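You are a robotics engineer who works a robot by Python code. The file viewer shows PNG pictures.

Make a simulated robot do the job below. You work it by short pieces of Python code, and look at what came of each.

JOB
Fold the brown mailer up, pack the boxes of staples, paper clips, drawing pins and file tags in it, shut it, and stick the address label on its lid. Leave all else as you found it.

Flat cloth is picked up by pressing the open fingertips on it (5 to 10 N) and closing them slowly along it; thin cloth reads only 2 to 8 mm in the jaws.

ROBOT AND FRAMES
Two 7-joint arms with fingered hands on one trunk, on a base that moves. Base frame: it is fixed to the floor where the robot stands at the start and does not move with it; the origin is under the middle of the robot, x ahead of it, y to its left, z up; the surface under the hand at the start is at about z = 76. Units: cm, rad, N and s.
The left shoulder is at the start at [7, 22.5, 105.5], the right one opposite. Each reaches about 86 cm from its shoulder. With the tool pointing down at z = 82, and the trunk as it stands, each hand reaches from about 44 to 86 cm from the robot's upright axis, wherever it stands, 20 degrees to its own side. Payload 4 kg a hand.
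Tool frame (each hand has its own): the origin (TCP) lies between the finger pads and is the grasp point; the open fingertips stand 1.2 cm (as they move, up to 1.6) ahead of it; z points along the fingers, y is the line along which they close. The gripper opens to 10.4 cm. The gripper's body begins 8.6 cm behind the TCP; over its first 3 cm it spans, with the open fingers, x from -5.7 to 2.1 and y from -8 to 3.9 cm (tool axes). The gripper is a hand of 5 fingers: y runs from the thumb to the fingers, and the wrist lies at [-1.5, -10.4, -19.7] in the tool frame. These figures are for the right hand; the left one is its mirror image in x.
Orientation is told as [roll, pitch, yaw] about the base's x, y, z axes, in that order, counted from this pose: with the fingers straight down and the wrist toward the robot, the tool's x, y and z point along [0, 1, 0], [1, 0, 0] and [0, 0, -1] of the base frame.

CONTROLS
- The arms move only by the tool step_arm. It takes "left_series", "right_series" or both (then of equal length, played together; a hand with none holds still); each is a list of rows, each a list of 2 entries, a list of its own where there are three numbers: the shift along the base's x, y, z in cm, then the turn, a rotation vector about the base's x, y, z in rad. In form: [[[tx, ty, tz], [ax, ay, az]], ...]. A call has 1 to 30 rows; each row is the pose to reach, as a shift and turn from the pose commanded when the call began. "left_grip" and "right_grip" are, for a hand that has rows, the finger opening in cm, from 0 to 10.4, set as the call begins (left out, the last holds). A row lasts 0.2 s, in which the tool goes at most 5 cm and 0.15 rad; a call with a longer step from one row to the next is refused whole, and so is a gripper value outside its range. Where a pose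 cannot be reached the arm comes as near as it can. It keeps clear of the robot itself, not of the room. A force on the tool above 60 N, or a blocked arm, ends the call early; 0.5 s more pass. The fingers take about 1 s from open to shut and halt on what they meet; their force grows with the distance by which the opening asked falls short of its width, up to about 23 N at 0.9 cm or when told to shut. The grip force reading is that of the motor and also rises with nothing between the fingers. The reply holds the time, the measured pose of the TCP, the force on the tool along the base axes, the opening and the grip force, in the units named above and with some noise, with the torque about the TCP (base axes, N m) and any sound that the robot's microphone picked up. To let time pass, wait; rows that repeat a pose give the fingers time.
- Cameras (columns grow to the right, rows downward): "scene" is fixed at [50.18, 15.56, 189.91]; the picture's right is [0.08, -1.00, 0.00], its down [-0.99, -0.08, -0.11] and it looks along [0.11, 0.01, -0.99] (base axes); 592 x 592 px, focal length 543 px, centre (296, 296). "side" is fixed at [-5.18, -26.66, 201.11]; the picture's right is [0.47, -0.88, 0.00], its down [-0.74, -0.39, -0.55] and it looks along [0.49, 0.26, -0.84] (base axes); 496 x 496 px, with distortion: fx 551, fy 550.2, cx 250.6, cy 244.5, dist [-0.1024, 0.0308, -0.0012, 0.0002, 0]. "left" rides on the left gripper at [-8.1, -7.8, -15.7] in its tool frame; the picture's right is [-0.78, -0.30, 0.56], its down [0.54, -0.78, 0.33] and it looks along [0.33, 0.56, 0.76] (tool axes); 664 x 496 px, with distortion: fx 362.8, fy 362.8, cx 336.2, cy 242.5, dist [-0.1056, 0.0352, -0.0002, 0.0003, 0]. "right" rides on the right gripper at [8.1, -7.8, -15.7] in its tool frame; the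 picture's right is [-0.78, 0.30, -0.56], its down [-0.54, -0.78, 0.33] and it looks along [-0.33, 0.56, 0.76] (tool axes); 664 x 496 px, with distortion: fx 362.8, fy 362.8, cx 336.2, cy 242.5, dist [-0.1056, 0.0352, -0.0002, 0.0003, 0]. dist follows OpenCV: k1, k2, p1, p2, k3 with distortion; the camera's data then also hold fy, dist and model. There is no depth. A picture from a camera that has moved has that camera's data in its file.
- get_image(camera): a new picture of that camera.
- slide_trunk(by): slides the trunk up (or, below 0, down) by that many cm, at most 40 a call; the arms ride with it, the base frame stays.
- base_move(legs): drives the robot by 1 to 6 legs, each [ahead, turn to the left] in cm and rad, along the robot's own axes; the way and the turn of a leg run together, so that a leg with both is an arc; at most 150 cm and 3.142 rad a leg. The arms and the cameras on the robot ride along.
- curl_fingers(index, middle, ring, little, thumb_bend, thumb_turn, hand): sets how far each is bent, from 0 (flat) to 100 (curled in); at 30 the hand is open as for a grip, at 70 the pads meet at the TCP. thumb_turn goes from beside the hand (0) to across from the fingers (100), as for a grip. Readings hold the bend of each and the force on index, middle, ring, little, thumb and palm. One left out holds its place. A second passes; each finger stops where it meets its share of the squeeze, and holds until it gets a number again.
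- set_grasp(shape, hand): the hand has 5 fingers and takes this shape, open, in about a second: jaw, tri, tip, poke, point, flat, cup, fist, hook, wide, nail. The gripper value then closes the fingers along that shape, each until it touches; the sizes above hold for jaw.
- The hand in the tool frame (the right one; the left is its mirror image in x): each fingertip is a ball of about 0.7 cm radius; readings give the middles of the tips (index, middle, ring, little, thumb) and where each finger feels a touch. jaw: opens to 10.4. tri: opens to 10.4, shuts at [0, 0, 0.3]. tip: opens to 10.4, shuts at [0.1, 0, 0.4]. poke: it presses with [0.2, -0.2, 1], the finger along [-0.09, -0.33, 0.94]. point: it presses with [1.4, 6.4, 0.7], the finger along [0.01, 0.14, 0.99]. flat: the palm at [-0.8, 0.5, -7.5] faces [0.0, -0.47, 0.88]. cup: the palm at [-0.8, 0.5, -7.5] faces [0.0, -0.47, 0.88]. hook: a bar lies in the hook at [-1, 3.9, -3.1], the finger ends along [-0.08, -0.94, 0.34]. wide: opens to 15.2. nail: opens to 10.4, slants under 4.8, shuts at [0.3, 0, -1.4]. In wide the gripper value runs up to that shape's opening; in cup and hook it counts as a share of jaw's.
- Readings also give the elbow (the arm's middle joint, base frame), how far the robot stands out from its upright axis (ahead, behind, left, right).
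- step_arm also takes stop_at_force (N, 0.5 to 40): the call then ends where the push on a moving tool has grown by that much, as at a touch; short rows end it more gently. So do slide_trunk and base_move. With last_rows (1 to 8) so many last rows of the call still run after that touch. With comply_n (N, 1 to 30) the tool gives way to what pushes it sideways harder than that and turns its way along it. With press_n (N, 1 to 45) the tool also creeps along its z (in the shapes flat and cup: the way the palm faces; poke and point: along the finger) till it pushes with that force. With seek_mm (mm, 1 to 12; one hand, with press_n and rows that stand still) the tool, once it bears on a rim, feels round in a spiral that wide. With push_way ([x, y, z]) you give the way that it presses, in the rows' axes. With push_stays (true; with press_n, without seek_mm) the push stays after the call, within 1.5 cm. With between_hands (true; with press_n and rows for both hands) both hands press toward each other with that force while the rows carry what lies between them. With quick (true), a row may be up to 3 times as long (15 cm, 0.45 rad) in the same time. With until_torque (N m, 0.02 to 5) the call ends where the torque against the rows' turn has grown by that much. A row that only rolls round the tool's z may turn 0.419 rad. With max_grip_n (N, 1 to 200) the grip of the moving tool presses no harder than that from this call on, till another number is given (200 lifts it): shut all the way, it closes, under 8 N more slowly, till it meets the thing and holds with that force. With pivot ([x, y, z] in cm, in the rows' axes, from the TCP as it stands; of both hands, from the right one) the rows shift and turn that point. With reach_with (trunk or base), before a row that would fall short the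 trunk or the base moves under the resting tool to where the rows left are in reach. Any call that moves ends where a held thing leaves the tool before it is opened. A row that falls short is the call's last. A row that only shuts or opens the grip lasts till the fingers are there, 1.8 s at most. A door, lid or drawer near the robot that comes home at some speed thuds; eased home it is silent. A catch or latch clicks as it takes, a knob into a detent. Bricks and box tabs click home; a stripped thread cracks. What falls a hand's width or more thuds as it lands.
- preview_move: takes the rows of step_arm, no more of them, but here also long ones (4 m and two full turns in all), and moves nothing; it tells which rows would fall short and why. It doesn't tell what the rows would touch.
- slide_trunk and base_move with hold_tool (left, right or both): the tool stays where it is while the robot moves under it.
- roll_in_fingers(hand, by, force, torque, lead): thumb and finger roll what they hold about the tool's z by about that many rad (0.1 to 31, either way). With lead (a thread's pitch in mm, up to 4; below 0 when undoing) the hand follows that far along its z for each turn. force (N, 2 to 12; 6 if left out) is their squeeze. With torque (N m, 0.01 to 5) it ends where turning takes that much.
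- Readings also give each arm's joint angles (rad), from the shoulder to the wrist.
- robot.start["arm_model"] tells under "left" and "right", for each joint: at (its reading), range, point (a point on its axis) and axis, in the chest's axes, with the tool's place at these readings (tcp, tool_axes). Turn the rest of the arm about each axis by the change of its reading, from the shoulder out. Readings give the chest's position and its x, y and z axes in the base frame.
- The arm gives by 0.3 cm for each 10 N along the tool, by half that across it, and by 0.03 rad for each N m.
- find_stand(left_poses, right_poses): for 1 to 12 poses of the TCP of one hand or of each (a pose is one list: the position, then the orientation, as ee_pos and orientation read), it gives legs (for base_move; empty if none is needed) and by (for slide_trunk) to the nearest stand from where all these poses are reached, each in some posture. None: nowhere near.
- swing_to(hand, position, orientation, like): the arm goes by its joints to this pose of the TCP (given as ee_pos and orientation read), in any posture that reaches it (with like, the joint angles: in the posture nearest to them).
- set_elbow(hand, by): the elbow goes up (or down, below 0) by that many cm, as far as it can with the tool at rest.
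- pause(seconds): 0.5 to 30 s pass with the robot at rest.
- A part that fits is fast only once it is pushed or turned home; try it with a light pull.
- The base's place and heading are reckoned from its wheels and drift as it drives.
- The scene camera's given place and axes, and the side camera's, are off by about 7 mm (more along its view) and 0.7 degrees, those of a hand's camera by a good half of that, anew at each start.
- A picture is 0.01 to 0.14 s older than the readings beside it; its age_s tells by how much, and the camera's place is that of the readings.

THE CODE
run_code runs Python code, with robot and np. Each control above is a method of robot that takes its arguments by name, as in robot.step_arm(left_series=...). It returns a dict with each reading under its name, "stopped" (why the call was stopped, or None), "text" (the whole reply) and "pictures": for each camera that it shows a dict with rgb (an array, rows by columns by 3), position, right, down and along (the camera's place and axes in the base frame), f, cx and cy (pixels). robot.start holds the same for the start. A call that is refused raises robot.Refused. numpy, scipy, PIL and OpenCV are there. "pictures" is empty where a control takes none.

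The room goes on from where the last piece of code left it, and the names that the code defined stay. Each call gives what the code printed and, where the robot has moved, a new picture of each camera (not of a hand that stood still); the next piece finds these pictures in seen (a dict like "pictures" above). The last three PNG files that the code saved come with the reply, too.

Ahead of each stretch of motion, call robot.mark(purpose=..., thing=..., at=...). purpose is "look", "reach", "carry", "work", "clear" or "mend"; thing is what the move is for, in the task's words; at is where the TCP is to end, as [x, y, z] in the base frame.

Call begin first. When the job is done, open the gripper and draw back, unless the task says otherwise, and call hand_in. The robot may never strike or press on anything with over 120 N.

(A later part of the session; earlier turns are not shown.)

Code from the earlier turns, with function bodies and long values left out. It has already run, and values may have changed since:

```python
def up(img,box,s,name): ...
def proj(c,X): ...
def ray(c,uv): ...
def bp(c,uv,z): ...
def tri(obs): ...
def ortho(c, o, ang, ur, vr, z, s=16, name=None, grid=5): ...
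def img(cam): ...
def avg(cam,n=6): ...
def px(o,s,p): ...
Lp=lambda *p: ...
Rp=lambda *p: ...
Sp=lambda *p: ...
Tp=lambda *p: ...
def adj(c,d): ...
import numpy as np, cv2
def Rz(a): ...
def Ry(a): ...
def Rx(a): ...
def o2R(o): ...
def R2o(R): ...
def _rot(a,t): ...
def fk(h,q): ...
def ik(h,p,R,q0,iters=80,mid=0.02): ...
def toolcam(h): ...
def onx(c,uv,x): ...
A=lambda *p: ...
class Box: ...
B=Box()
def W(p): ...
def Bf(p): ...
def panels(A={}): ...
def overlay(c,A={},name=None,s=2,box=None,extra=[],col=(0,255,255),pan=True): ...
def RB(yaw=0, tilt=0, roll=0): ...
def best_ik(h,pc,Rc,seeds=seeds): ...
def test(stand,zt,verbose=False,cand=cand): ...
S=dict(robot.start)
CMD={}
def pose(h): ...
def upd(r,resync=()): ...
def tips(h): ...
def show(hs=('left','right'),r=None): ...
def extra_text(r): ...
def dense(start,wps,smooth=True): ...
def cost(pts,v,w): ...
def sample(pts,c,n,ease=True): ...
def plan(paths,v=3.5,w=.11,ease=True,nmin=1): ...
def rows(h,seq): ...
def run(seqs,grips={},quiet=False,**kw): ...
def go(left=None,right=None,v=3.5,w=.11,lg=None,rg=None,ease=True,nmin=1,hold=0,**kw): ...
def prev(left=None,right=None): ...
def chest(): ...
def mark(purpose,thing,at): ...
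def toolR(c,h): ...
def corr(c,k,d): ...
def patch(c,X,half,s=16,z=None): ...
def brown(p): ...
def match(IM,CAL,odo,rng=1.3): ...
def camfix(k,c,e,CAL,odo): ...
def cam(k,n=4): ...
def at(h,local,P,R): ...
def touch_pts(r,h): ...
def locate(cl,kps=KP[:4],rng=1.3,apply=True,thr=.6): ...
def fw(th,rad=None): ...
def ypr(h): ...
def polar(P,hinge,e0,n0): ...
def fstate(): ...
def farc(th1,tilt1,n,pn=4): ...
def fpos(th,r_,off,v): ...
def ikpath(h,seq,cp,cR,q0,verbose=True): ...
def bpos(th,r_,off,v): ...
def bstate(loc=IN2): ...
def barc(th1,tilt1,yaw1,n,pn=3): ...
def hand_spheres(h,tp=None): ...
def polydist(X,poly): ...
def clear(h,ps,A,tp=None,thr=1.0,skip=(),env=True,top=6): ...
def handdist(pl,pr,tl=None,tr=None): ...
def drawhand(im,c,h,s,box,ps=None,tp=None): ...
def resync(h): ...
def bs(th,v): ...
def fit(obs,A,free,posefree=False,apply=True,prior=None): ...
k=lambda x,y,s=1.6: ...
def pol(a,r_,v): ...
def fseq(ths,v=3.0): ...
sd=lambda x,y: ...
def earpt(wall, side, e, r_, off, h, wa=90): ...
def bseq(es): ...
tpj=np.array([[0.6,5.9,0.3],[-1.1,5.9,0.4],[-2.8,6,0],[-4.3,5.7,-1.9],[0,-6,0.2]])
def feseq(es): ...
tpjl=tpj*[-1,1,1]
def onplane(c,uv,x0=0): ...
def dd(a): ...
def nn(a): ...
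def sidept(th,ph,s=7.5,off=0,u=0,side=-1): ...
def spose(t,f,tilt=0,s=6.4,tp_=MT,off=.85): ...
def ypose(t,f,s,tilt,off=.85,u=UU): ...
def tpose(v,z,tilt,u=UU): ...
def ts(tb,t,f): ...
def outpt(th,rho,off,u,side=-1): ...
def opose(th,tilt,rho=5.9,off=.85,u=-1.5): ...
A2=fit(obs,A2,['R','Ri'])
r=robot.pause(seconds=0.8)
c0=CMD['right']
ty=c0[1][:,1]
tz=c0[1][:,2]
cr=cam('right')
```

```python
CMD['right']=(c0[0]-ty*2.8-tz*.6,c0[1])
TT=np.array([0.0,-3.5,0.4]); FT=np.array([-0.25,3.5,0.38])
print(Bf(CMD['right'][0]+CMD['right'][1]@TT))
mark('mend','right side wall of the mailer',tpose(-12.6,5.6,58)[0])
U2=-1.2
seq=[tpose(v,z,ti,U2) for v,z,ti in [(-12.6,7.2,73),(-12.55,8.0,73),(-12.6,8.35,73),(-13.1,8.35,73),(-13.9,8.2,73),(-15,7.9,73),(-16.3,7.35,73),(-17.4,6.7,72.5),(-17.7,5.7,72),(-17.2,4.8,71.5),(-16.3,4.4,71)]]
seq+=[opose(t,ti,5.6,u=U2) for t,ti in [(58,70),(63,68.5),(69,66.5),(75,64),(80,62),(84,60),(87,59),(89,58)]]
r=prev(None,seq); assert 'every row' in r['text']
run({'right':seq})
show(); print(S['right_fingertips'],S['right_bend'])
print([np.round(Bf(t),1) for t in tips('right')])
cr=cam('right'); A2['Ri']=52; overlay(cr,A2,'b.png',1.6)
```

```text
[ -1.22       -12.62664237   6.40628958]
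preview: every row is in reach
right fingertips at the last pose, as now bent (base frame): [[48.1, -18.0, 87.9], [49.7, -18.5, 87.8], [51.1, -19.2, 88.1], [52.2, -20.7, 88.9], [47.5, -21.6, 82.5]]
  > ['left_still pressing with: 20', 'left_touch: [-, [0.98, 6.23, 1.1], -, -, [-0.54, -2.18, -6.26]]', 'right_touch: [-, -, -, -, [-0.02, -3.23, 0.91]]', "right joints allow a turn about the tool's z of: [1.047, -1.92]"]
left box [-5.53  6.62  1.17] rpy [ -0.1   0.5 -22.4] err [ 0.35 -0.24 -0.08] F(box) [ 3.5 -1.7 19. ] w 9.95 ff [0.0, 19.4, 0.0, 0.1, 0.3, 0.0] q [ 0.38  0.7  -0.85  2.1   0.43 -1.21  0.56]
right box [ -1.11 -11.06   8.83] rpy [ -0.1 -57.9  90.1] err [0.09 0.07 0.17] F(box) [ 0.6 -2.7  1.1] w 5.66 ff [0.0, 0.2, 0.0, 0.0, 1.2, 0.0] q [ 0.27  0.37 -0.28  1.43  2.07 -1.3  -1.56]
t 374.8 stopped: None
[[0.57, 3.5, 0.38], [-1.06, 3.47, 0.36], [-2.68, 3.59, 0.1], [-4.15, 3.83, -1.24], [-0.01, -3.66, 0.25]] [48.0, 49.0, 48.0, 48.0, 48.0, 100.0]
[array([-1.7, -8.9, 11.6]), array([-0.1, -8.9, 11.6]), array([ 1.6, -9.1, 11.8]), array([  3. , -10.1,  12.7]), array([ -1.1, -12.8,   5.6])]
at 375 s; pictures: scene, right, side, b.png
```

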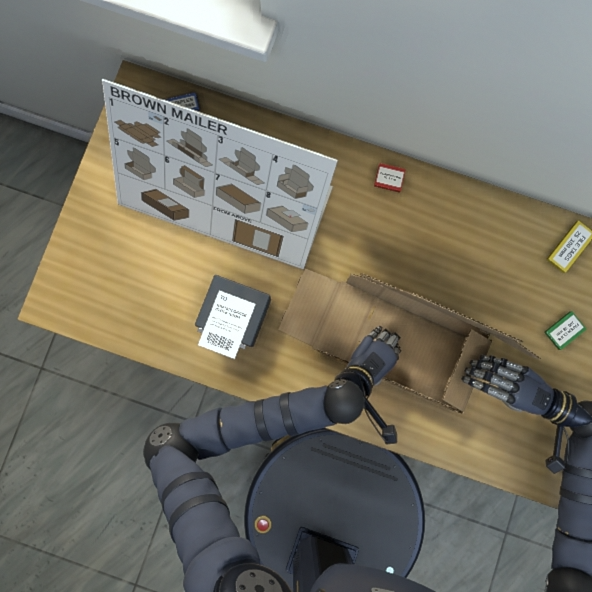

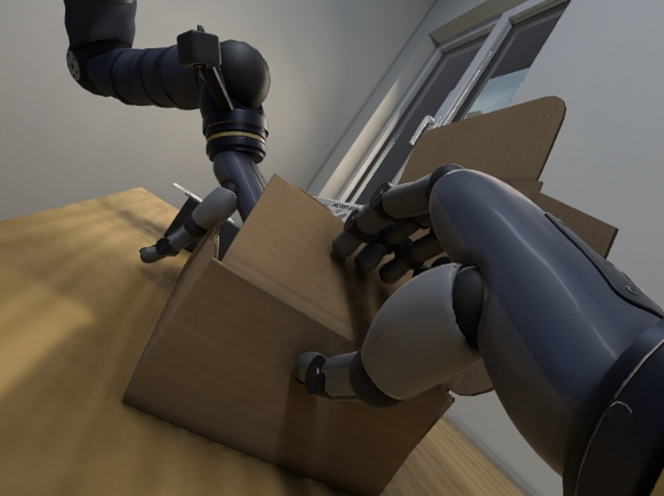

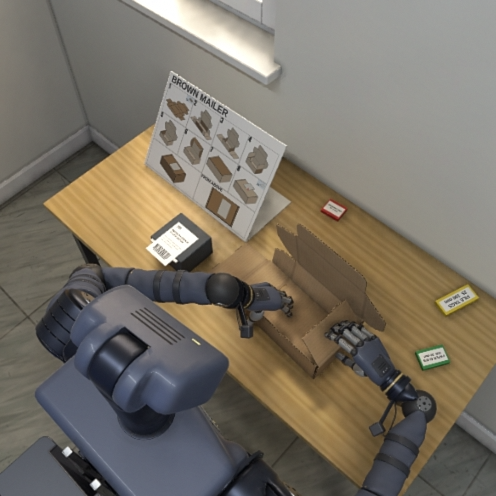

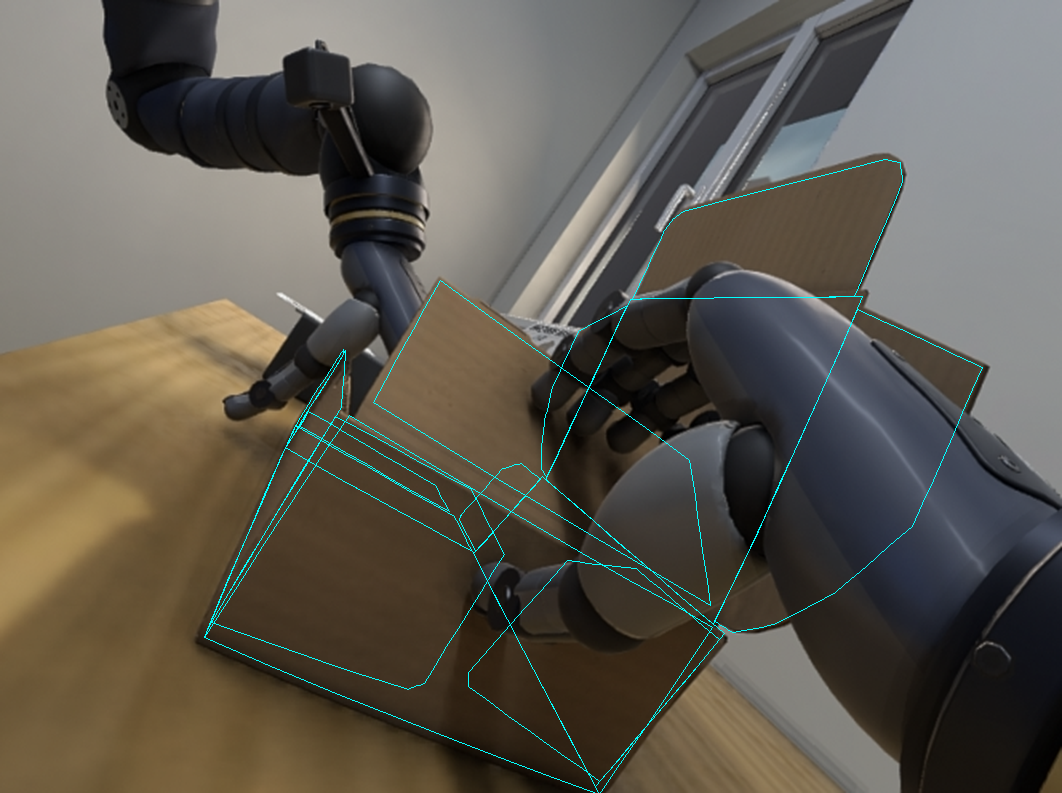

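```python
mark('work','right side wall of the mailer',W([-1.2,-11.3,3.3]))
seq=[opose(89.5,ti,rho,u=U2) for ti,rho in [(56,5.6),(52,5.6),(46,5.6),(40,5.6),(34,5.6),(28,5.6),(22,5.6),(17,5.55),(12,5.5),(8,5.45),(4,5.35),(1,5.2),(-1,5.1),(-2,5.0)]]
for sq in seq[::3]+seq[-1:]: print(np.round(Bf(sq[0]+sq[1]@FT),1),end=' ')
print(handdist(pose('left'),seq[-1],tpjl,tpj))
r=prev(None,seq); assert 'every row' in r['text']
run({'right':seq})
show(); print(S['right_fingertips'],S['right_bend'])
print([np.round(Bf(t),1) for t in tips('right')])
cr=cam('right'); cl=cam('left'); cs=cam('scene'); A2['Ri']=124; overlay(cr,A2,'a.png',1.6); overlay(cl,A2,'b.png',3,(350,0,664,200));overlay(cs,A2,'c.png',5,(400,280,592,460))
```

```text
[-0.9 -8.7 11.3] [-0.9 -7.2 10. ] [-1.  -6.1  8.1] [-0.9 -5.7  6.3] [-1.  -5.6  4.9] [-1.  -5.6  4.7] (5.1, 'index', 'middletip')
preview: every row is in reach
right fingertips at the last pose, as now bent (base frame): [[49.2, -14.8, 81.1], [50.8, -15.4, 81.1], [52.3, -15.8, 81.4], [53.8, -16.0, 82.7], [47.4, -21.7, 81.4]]
  > ['left_still pressing with: 20', 'left_touch: [-, [1.01, 6.2, 1.06], -, -, [-0.57, -2.19, -6.26]]', 'right_touch: [-, [-1.03, 3.44, 1.1], -, -, -]', "right joints allow a turn about the tool's z of: [2.094, -2.618]"]
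left box [-5.55  6.63  1.17] rpy [ -0.1   0.5 -22.4] err [ 0.33 -0.23 -0.08] F(box) [ 4.4 -1.7 20.7] w 9.95 ff [0.1, 19.5, 0.0, 0.0, 0.5, 0.0] q [ 0.38  0.7  -0.85  2.1   0.43 -1.21  0.56]
right box [-1.2  -8.97  5.46] rpy [-0.1  1.9 89.8] err [-0.    0.12  0.29] F(box) [0.8 0.1 1.7] w 5.69 ff [0.0, 2.6, 0.0, 0.0, 0.1, 0.1] q [ 0.69  0.44 -0.82  1.7   1.18 -1.37 -0.65]
t 378.1 stopped: None
[[0.57, 3.5, 0.38], [-1.04, 3.44, 0.3], [-2.68, 3.59, 0.1], [-4.15, 3.83, -1.24], [-0.01, -3.66, 0.25]] [48.0, 49.0, 48.0, 48.0, 47.0, 100.0]
[array([-1.8, -5.5,  5. ]), array([-0.2, -5.5,  5. ]), array([ 1.5, -5.4,  5.2]), array([ 3. , -5.1,  6.6]), array([ -1.2, -12.6,   5.3])]
at 378 s; pictures: scene, right, side, a.png, b.png, c.png
```

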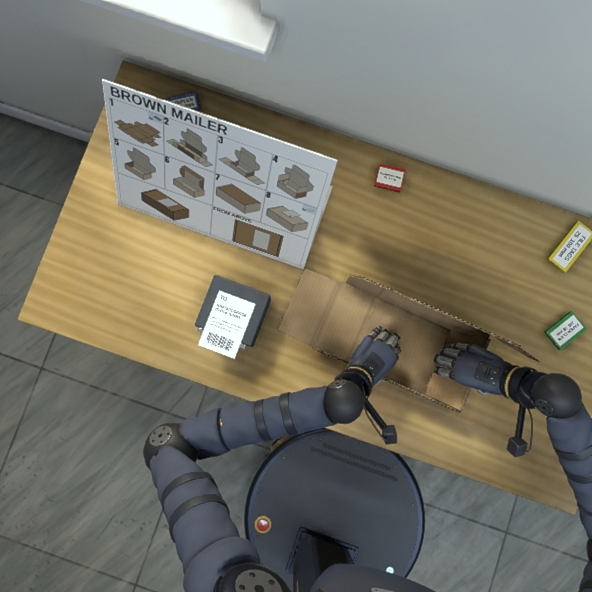

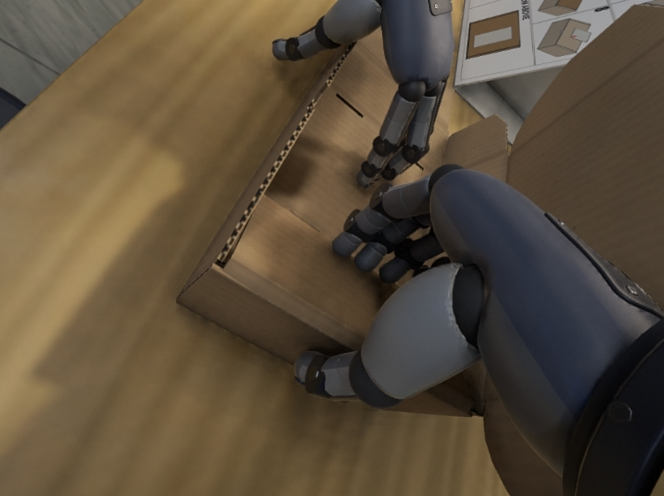

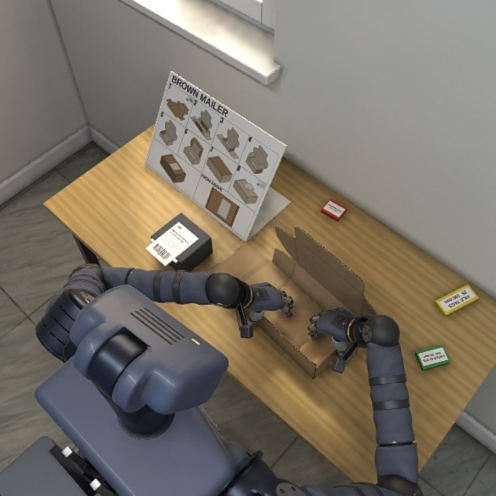

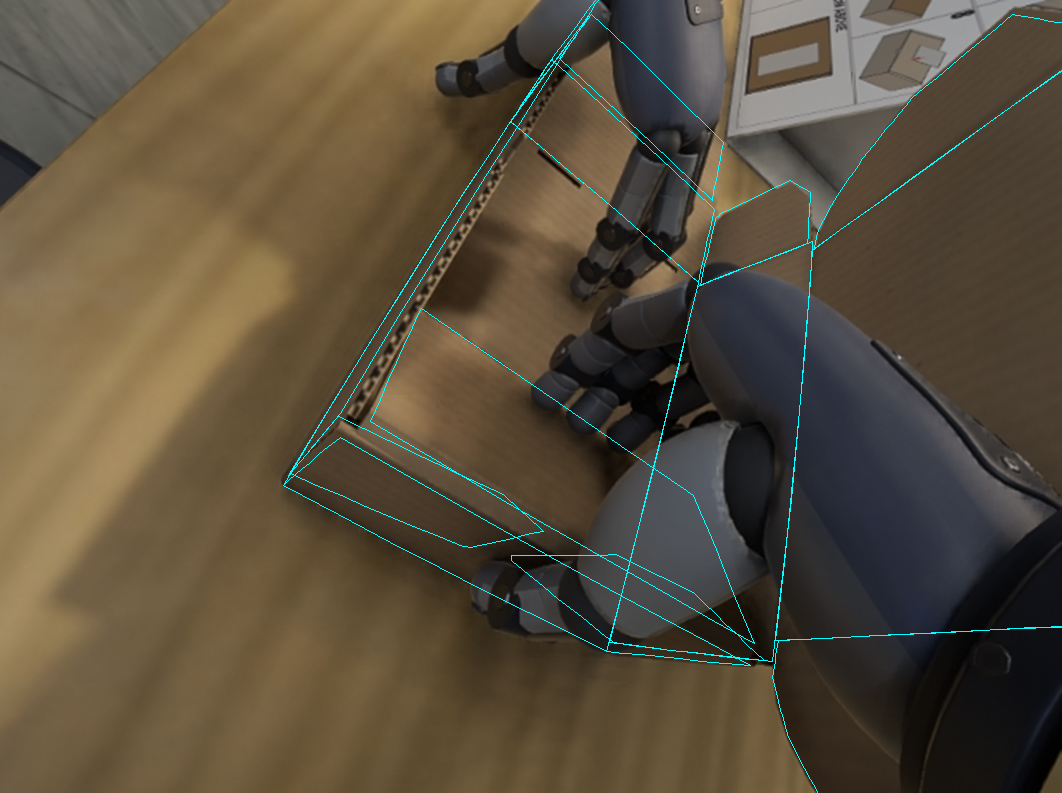

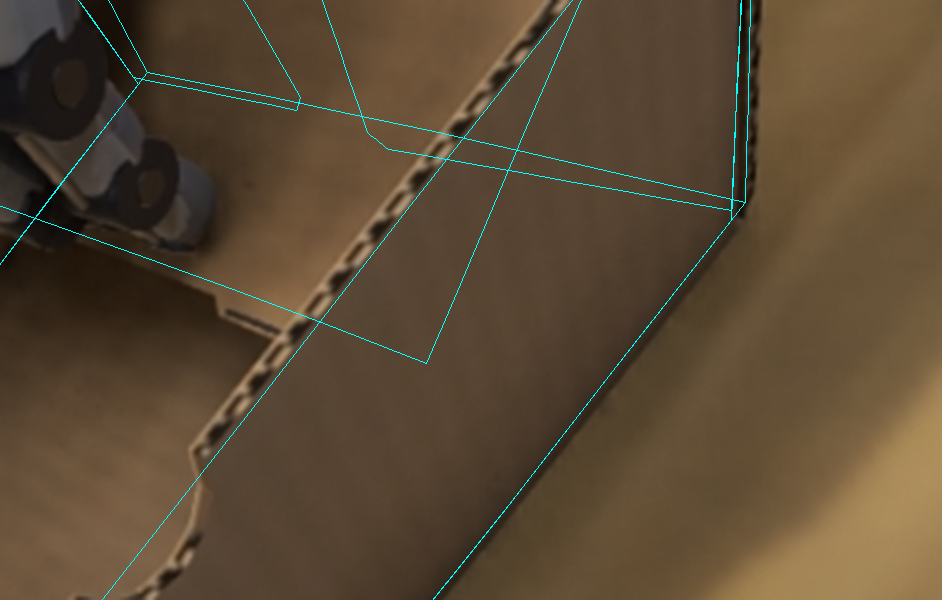

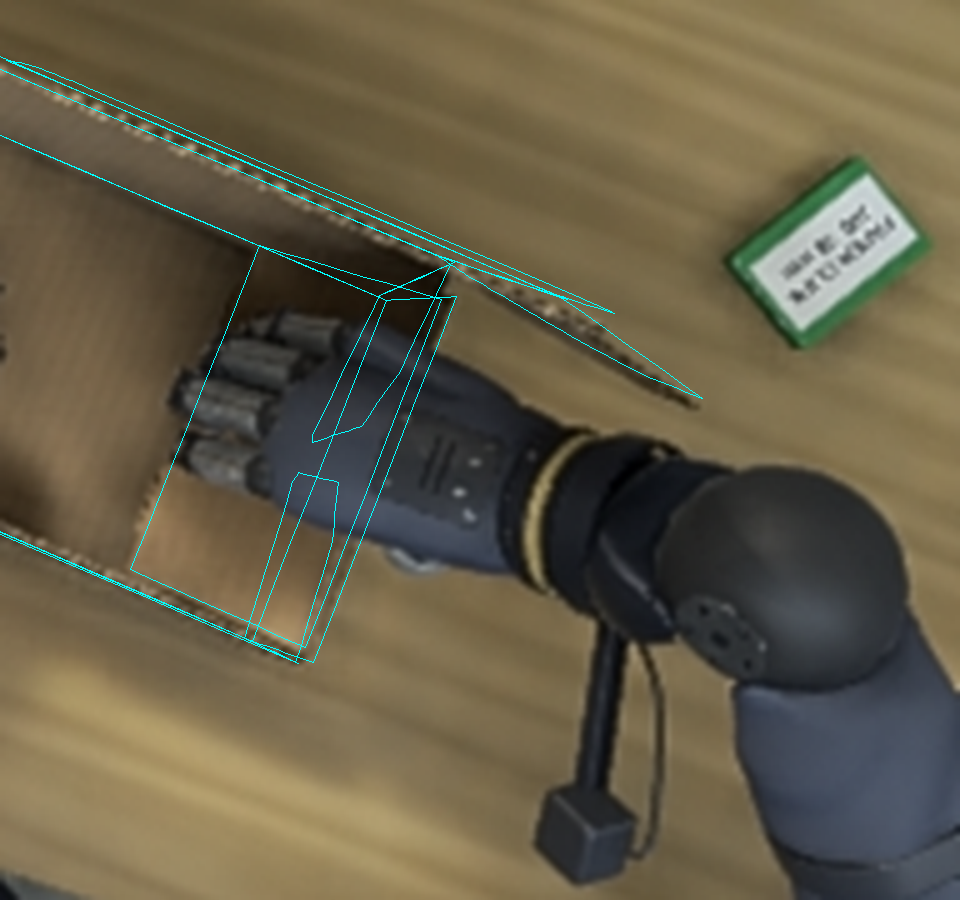

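```python
Rv=RB(90,-1,0)
def stepto(v,z,g,n=3,hold=1,**kw):
    c=CMD['right']; tgt=W([U2,v,z])
    fr=[0.6,0.9,1.0][:n]+[1.0]*hold
    return run({'right':[(c[0]+(tgt-c[0])*f,Rv) for f in fr]},{'right':g},**kw)
for v,z,g in [(-9.7,4.1,4.4),(-10.3,3.4,3.2),(-10.9,3.1,2.0)]:
    r=stepto(v,z,g); show(); print(S['right_fingertips'])
    if r['stopped'] or np.linalg.norm(S['right_ft_force'])>12: break
cr=cam('right'); cl=cam('left'); cs=cam('scene'); A2['Ri']=166; A2['R']=90; overlay(cr,A2,'a.png',1.6); up(cl['rgb'],(350,0,664,200),3,'b.png');overlay(cs,A2,'c.png',5,(400,280,592,460))
```

```text
> ['left_still pressing with: 20', 'left_touch: [-, [0.99, 6.19, 1.06], -, -, [-0.6, -2.21, -6.29]]', 'right_touch: [[0.64, 2.77, 0.75], [-1.05, 3.06, 1.1], -, -, [-0.03, -2.2, 0.32]]', "right joints allow a turn about the tool's z of: [2.269, -2.618]"]
left box [-5.54  6.63  1.16] rpy [ -0.1   0.5 -22.4] err [ 0.34 -0.23 -0.09] F(box) [ 4.4 -1.8 19.6] w 9.91 ff [0.0, 18.6, 0.0, 0.1, 0.6, 0.0] q [ 0.38  0.7  -0.85  2.1   0.43 -1.21  0.56]
right box [-1.21 -9.61  4.57] rpy [-0.3  1.  89.8] err [-0.01  0.09  0.47] F(box) [1.6 2.5 4.8] w 4.64 ff [3.4, 1.5, 0.2, 0.1, 2.1, 0.0] q [ 0.66  0.46 -0.81  1.7   1.19 -1.35 -0.68]
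t 379.2 stopped: None
[[0.59, 3.14, 0.35], [-1.08, 3.32, 0.43], [-2.67, 2.93, 0.03], [-4.33, 2.91, -1.16], [0.0, -2.81, 0.35]]
  > ['left_still pressing with: 20', 'left_touch: [-, [1.06, 6.26, 1.02], -, -, [-0.58, -2.21, -6.39]]', 'right_touch: [[0.61, 2.78, 0.74], [-0.94, 3.02, 1.03], [-2.66, 2.44, 0.49], -, -]', "right joints allow a turn about the tool's z of: [2.269, -2.618]"]
left box [-5.39  6.7   1.11] rpy [  0.    0.3 -22.3] err [ 0.49 -0.16 -0.14] F(box) [ 3.7 -1.5 20.8] w 9.84 ff [0.0, 20.2, 0.0, 0.1, 0.8, 0.0] q [ 0.38  0.69 -0.85  2.1   0.43 -1.21  0.56]
right box [ -1.27 -10.     4.07] rpy [-0.3  0.6 90. ] err [-0.07  0.3   0.67] F(box) [-0.4  5.4  8.5] w 4.49 ff [5.6, 2.4, 1.2, 0.1, 0.3, 0.0] q [ 0.65  0.48 -0.8   1.7   1.2  -1.33 -0.7 ]
t 380.5 stopped: None
[[0.59, 3.14, 0.35], [-1.08, 3.32, 0.43], [-2.67, 2.93, 0.03], [-4.33, 2.91, -1.16], [0.0, -2.51, 0.27]]
  > ['left_still pressing with: 20', 'left_touch: [-, [0.95, 6.08, 1.14], -, -, [-0.58, -2.26, -6.46]]', 'right_touch: [[0.66, 2.7, 0.65], [-1.12, 2.83, 0.79], [-2.74, 2.43, 0.41], -, -]', "right joints allow a turn about the tool's z of: [2.269, -2.618]", 'stopped in row 3 (right hand): the held thing left the tool; the commanded pose is now the measured one']
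left box [-5.37  6.67  1.27] rpy [ -0.2   0.3 -22.3] err [ 0.51 -0.2   0.02] F(box) [ 4.  -1.9 21.6] w 9.84 ff [0.1, 20.4, 0.0, 0.1, 0.8, 0.0] q [ 0.38  0.7  -0.85  2.1   0.43 -1.21  0.56]
right box [ -1.19 -10.16   4.18] rpy [-0.6  0.  90. ] err [0. 0. 0.] F(box) [-0.4  4.5  3.3] w 4.45 ff [3.5, 1.0, 0.5, 0.1, 0.1, 0.1] q [ 0.64  0.48 -0.8   1.7   1.2  -1.32 -0.71]
t 381.5 stopped: stopped in row 3 (right hand): the held thing left the tool; the commanded pose is now the measured one
[[0.59, 3.14, 0.35], [-1.07, 3.25, 0.44], [-2.85, 2.98, -0.01], [-4.33, 2.91, -1.16], [0.12, -2.52, 0.34]]
at 385 s; pictures: scene, right, side, a.png, b.png, c.png
```

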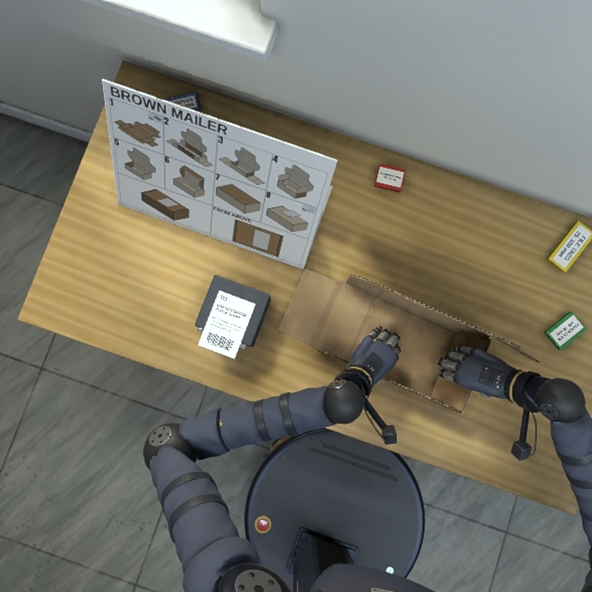

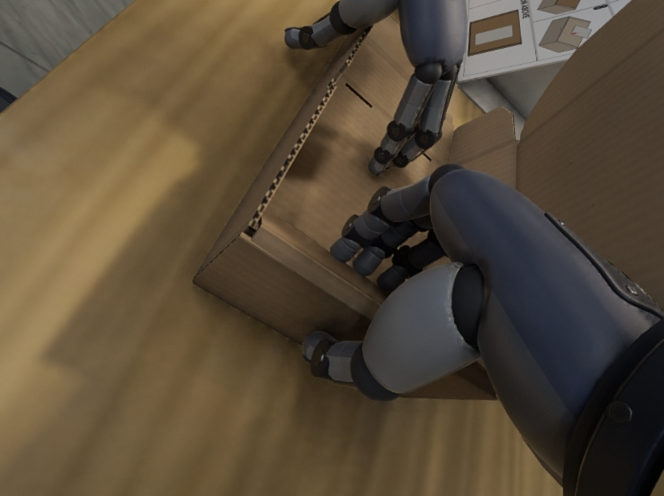

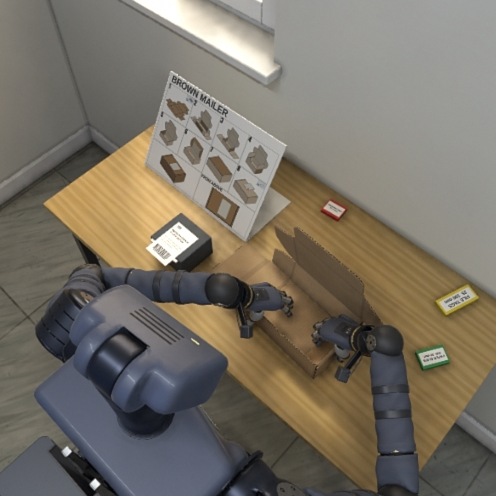

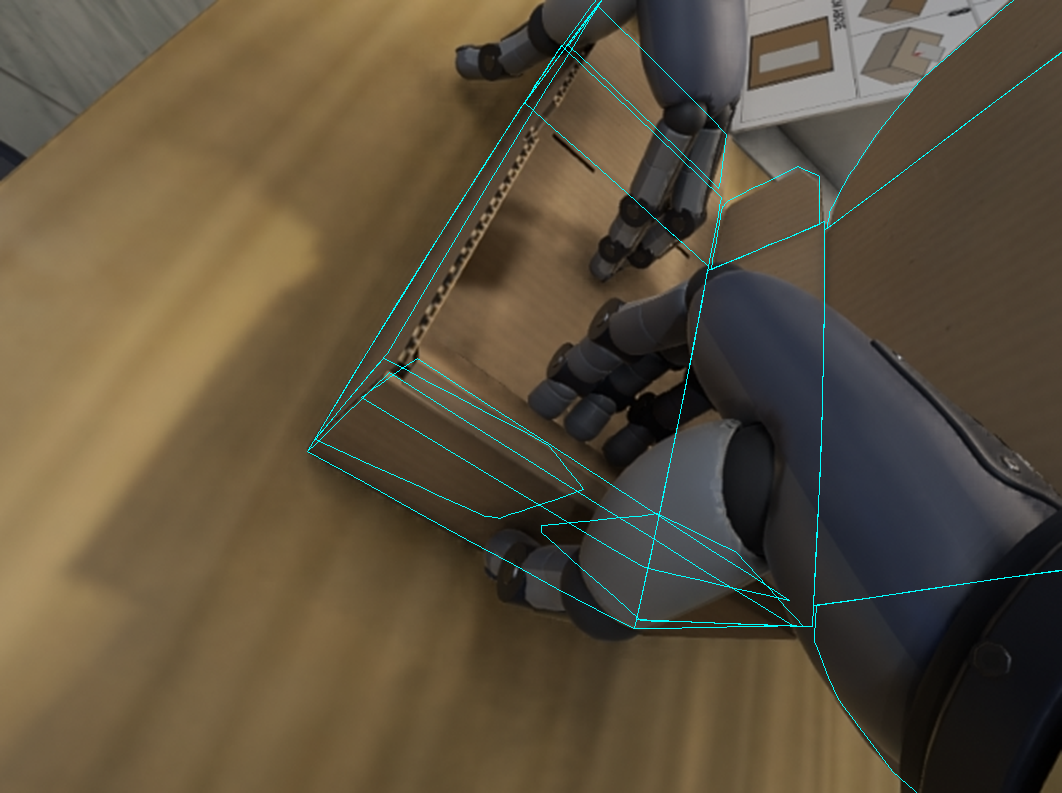

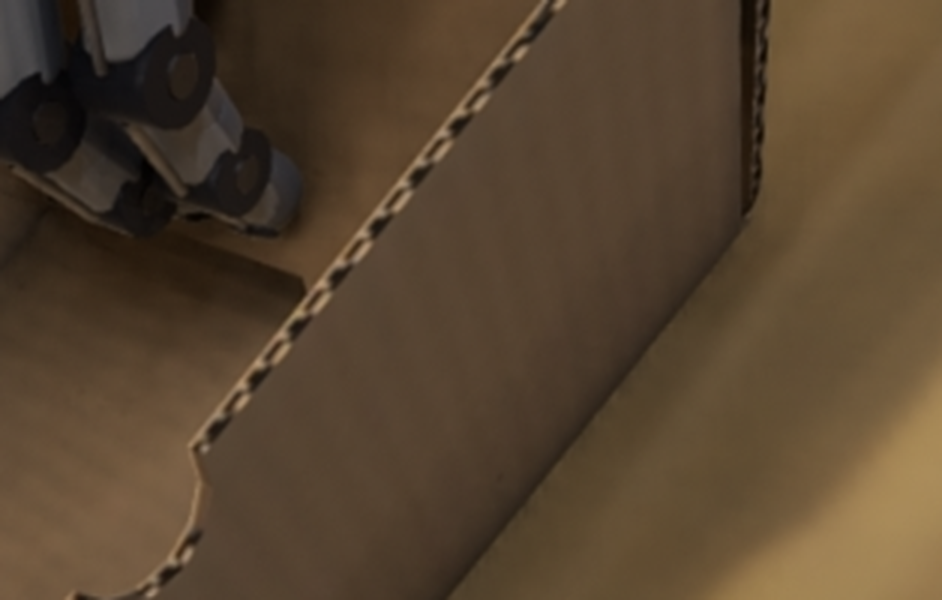

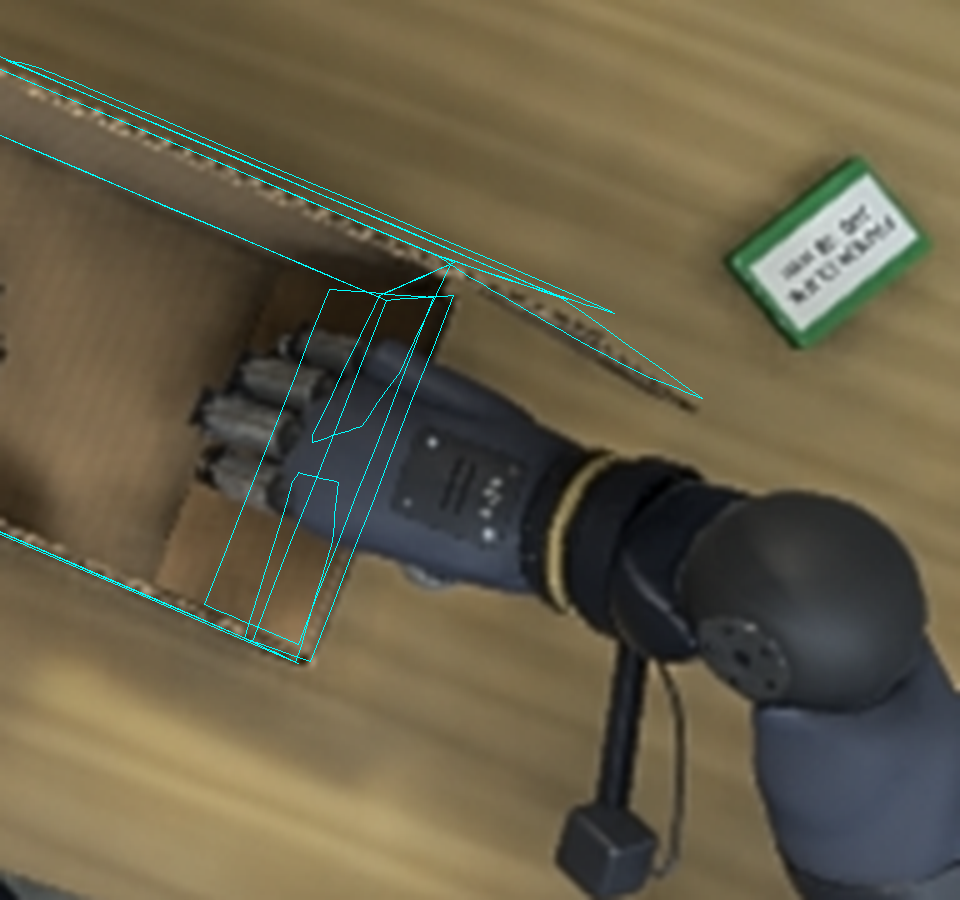

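```python
cr=cam('right'); cl=cam('left'); cd=cam('side')
up(cr['rgb'],(200,180,340,310),7,'a.png'); up(cl['rgb'],(380,0,664,160),3.7,'b.png'); up(cd['rgb'],(280,280,400,400),8,'c.png')
show()
```

```text
left box [-5.37  6.67  1.27] rpy [ -0.2   0.3 -22.3] err [ 0.51 -0.2   0.02] F(box) [ 4.  -1.9 21.6] w 9.84 ff [0.1, 20.4, 0.0, 0.1, 0.8, 0.0] q [ 0.38  0.7  -0.85  2.1   0.43 -1.21  0.56]
right box [ -1.19 -10.16   4.18] rpy [-0.6  0.  90. ] err [0. 0. 0.] F(box) [-0.4  4.5  3.3] w 4.45 ff [3.5, 1.0, 0.5, 0.1, 0.1, 0.1] q [ 0.64  0.48 -0.8   1.7   1.2  -1.32 -0.71]
t 381.5 stopped: stopped in row 3 (right hand): the held thing left the tool; the commanded pose is now the measured one
at 389 s; pictures: a.png, b.png, c.png
```

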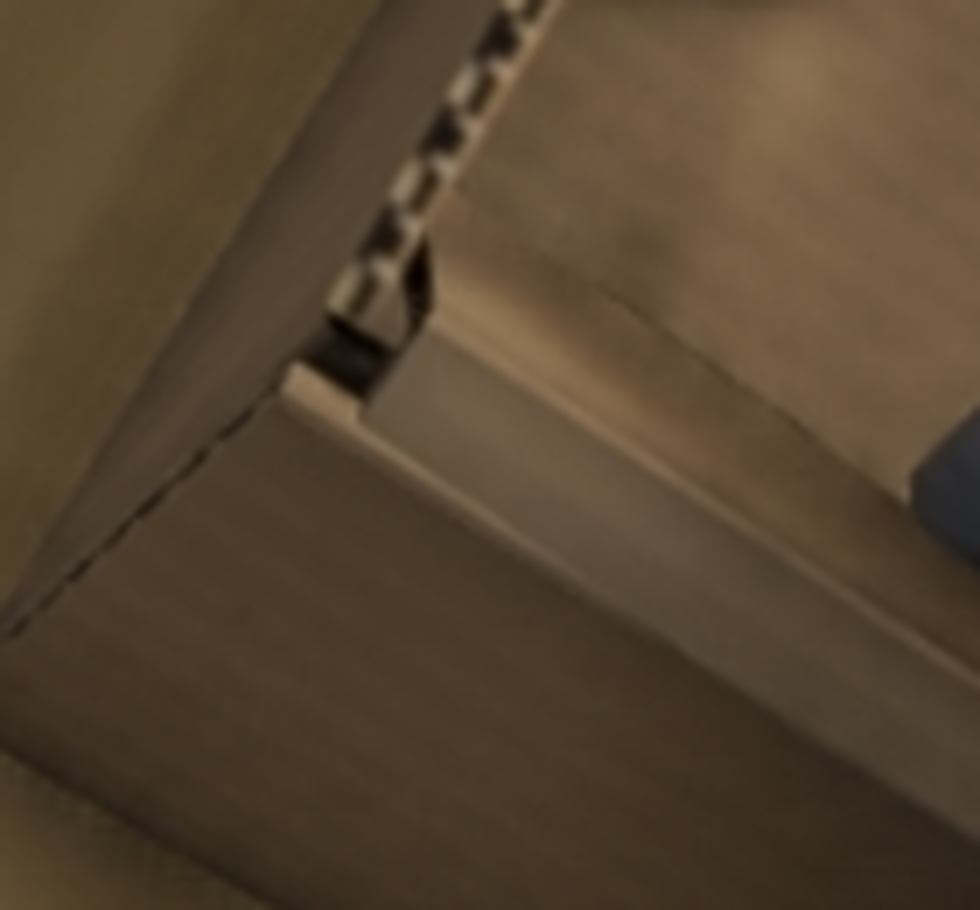

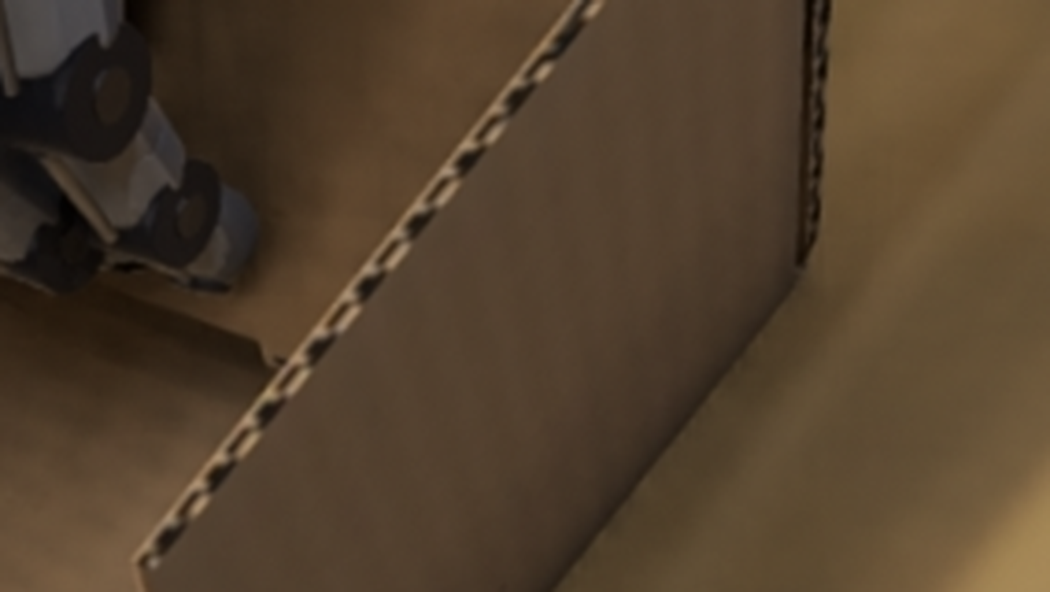

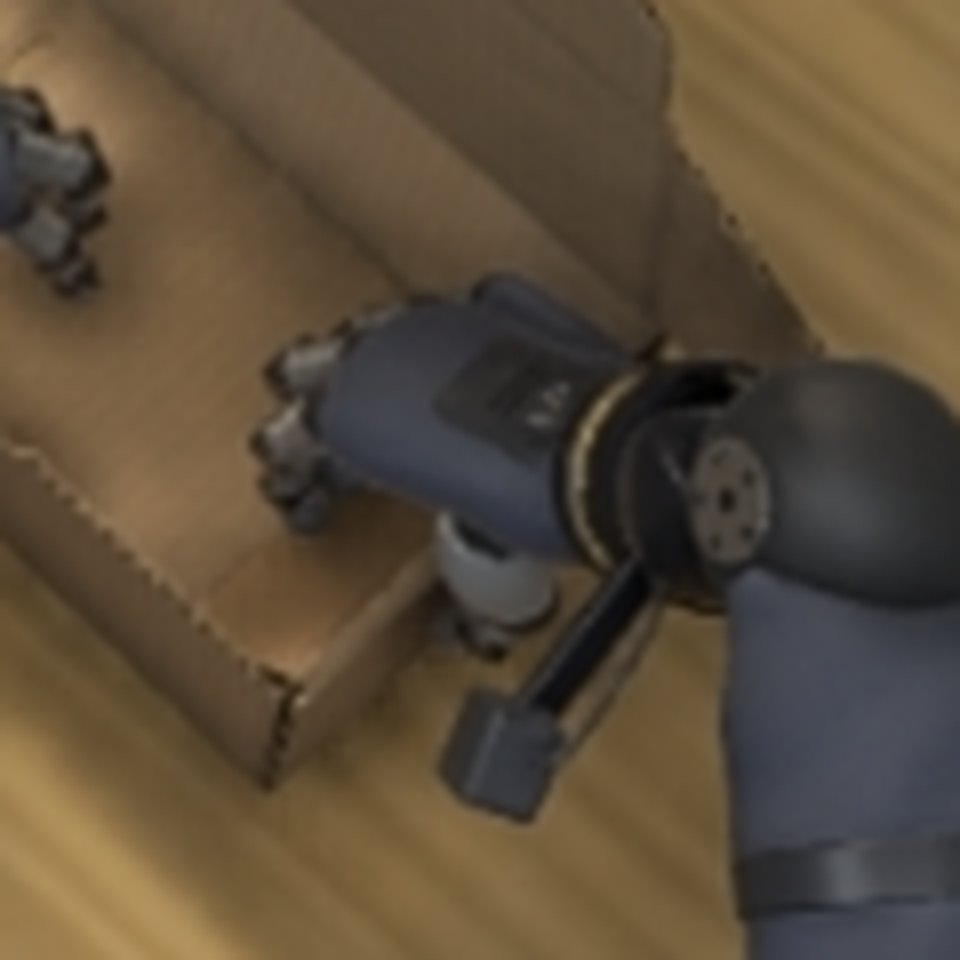

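```python
def bpu(c,uv,u):
    o=Bf(c['position']); d=Rz(B.a).T@ray(c,uv); t=(u-o[0])/d[0]; return o+t*d
def bpv(c,uv,v):
    o=Bf(c['position']); d=Rz(B.a).T@ray(c,uv); t=(v-o[1])/d[1]; return o+t*d
def bpz(c,uv,z):
    o=Bf(c['position']); d=Rz(B.a).T@ray(c,uv); t=(z-o[2])/d[2]; return o+t*d
z7=lambda x,y:(200+x/7-.43,180+y/7-.43)
print(Bf(cr['position']))
for nm,xy in dict(otop=(283,385),otop2=(298,365),b0=(362,415),b1=(435,320),fw=(335,315),b0far=(980,830),b1far=(980,690)).items():
    print(nm,[np.round(bpz(cr,z7(*xy),z),2).tolist() for z in (7.5,7.8,8.1,8.4)])
print(bpz(cr,(193,281),-0.2))
z5=lambda x,y:(400+x/5-.4,280+y/5-.4)
cs=cam('scene'); up(cs['rgb'],(420,320,510,425),9,'a.png')
up(cr['rgb'],(380,260,560,440),5,'b.png')
```

```text
[ -9.52561621 -18.36983326  19.71696127]
otop [[-7.86, -11.82, 7.5], [-7.9, -11.98, 7.8], [-7.94, -12.14, 8.1], [-7.98, -12.3, 8.4]]
otop2 [[-7.84, -11.67, 7.5], [-7.89, -11.83, 7.8], [-7.93, -11.99, 8.1], [-7.97, -12.16, 8.4]]
b0 [[-7.41, -11.71, 7.5], [-7.46, -11.87, 7.8], [-7.51, -12.04, 8.1], [-7.57, -12.2, 8.4]]
b1 [[-7.31, -10.95, 7.5], [-7.36, -11.14, 7.8], [-7.42, -11.32, 8.1], [-7.47, -11.5, 8.4]]
fw [[-7.8, -11.28, 7.5], [-7.85, -11.45, 7.8], [-7.89, -11.63, 8.1], [-7.93, -11.8, 8.4]]
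b0far [[-3.0, -11.84, 7.5], [-3.16, -12.0, 7.8], [-3.32, -12.16, 8.1], [-3.48, -12.32, 8.4]]
b1far [[-3.31, -11.02, 7.5], [-3.47, -11.2, 7.8], [-3.62, -11.38, 8.1], [-3.77, -11.56, 8.4]]
[ -7.78509351 -11.67208898  -0.2       ]
at 391 s; pictures: a.png, b.png
```

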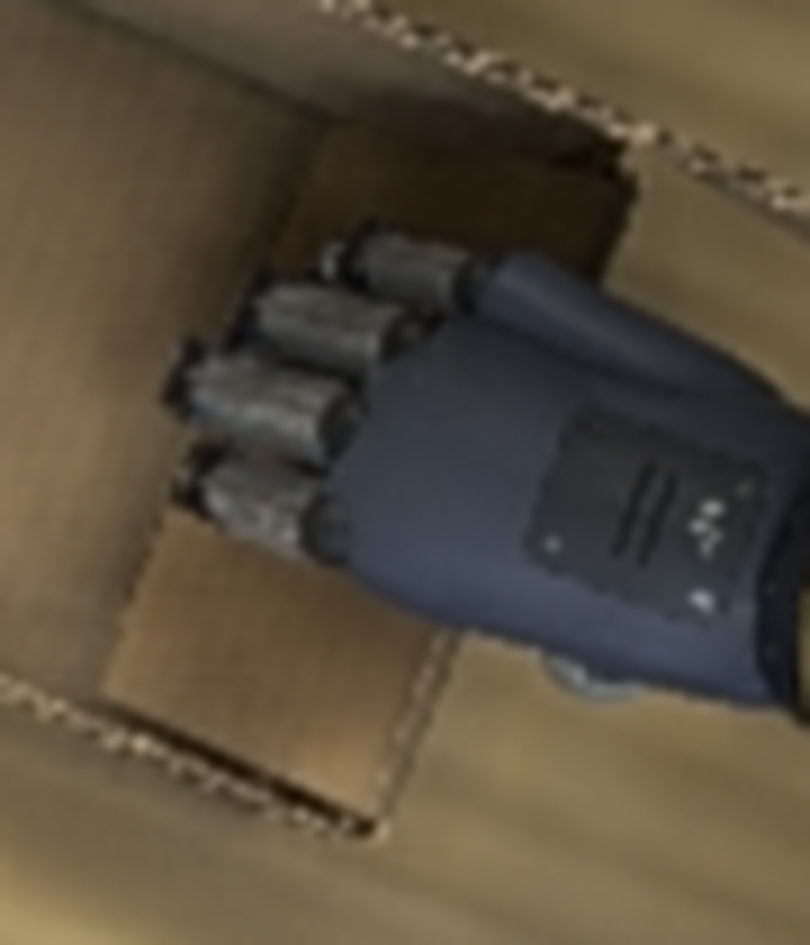

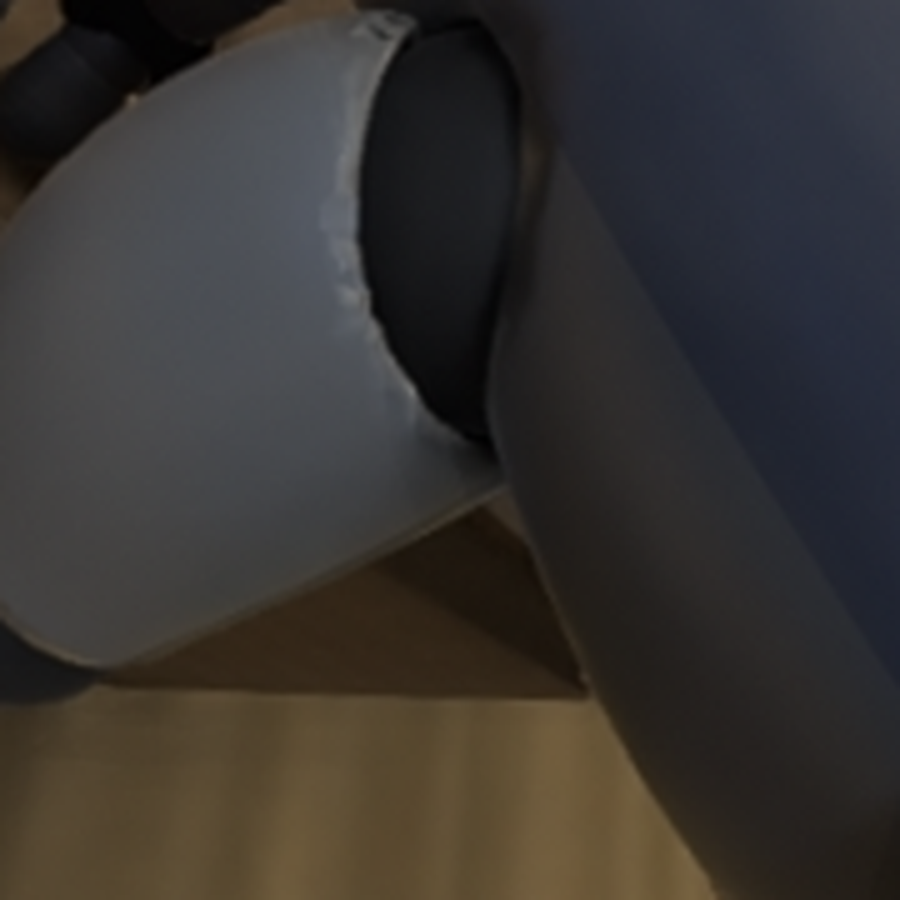

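```python
resync('right'); print(Bf(CMD['right'][0]))
CMD['right']=pose('right')
c=CMD['right']; tgt=W([U2,-9.85,4.3])
r=run({'right':[(c[0]+(tgt-c[0])*f,Rv) for f in [.5,1,1,1,1,1]]},{'right':3.4},max_grip_n=15)
show(); print(S['right_fingertips'],[np.round(Bf(t),1) for t in tips('right')])
cr=cam('right'); cs=cam('scene')
up(cr['rgb'],(200,180,340,310),7,'a.png'); overlay(cs,A2,'c.png',5,(400,280,592,460))
```

```text
[ -1.1823525  -10.22283248   4.08094732]
  > ['left_mean force: [2.12, -1.94, 19.6]', 'left_still pressing with: 20', 'left_touch: [-, [0.87, 6.18, 1.09], -, -, [-0.52, -2.64, -6.27]]', 'right_mean force: [0.7, 1.69, 0.53]', 'right_touch: [[0.51, 2.43, 0.74], [-1.14, 2.43, 0.92], -, -, [0.06, -1.76, 0.24]]', "right joints allow a turn about the tool's z of: [2.269, -2.618]"]
left box [-5.49  6.56  1.28] rpy [  0.1   0.6 -22.4] err [ 0.39 -0.3   0.03] F(box) [ 1.6 -1.  18.3] w 9.57 ff [0.0, 18.9, 0.0, 0.0, 0.6, 0.1] q [ 0.38  0.7  -0.85  2.1   0.43 -1.21  0.56]
right box [-1.17 -9.95  4.12] rpy [ 0.2  1.  90. ] err [ 0.03 -0.1  -0.18] F(box) [0.5 0.2 1.5] w 3.78 ff [3.0, 1.3, 0.1, 0.0, 4.3, 0.0] q [ 0.66  0.47 -0.8   1.7   1.2  -1.34 -0.7 ]
t 394.6 stopped: None
[[0.63, 2.78, 0.38], [-1.11, 2.84, 0.37], [-2.68, 2.61, 0.02], [-4.26, 2.36, -1.24], [0.09, -2.42, 0.36]] [array([-1.8, -7.2,  3.7]), array([-0.1, -7.1,  3.7]), array([ 1.5, -7.3,  4. ]), array([ 3.1, -7.6,  5.3]), array([ -1.3, -12.4,   3.8])]
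at 396 s; pictures: scene, right, side, a.png, c.png
```

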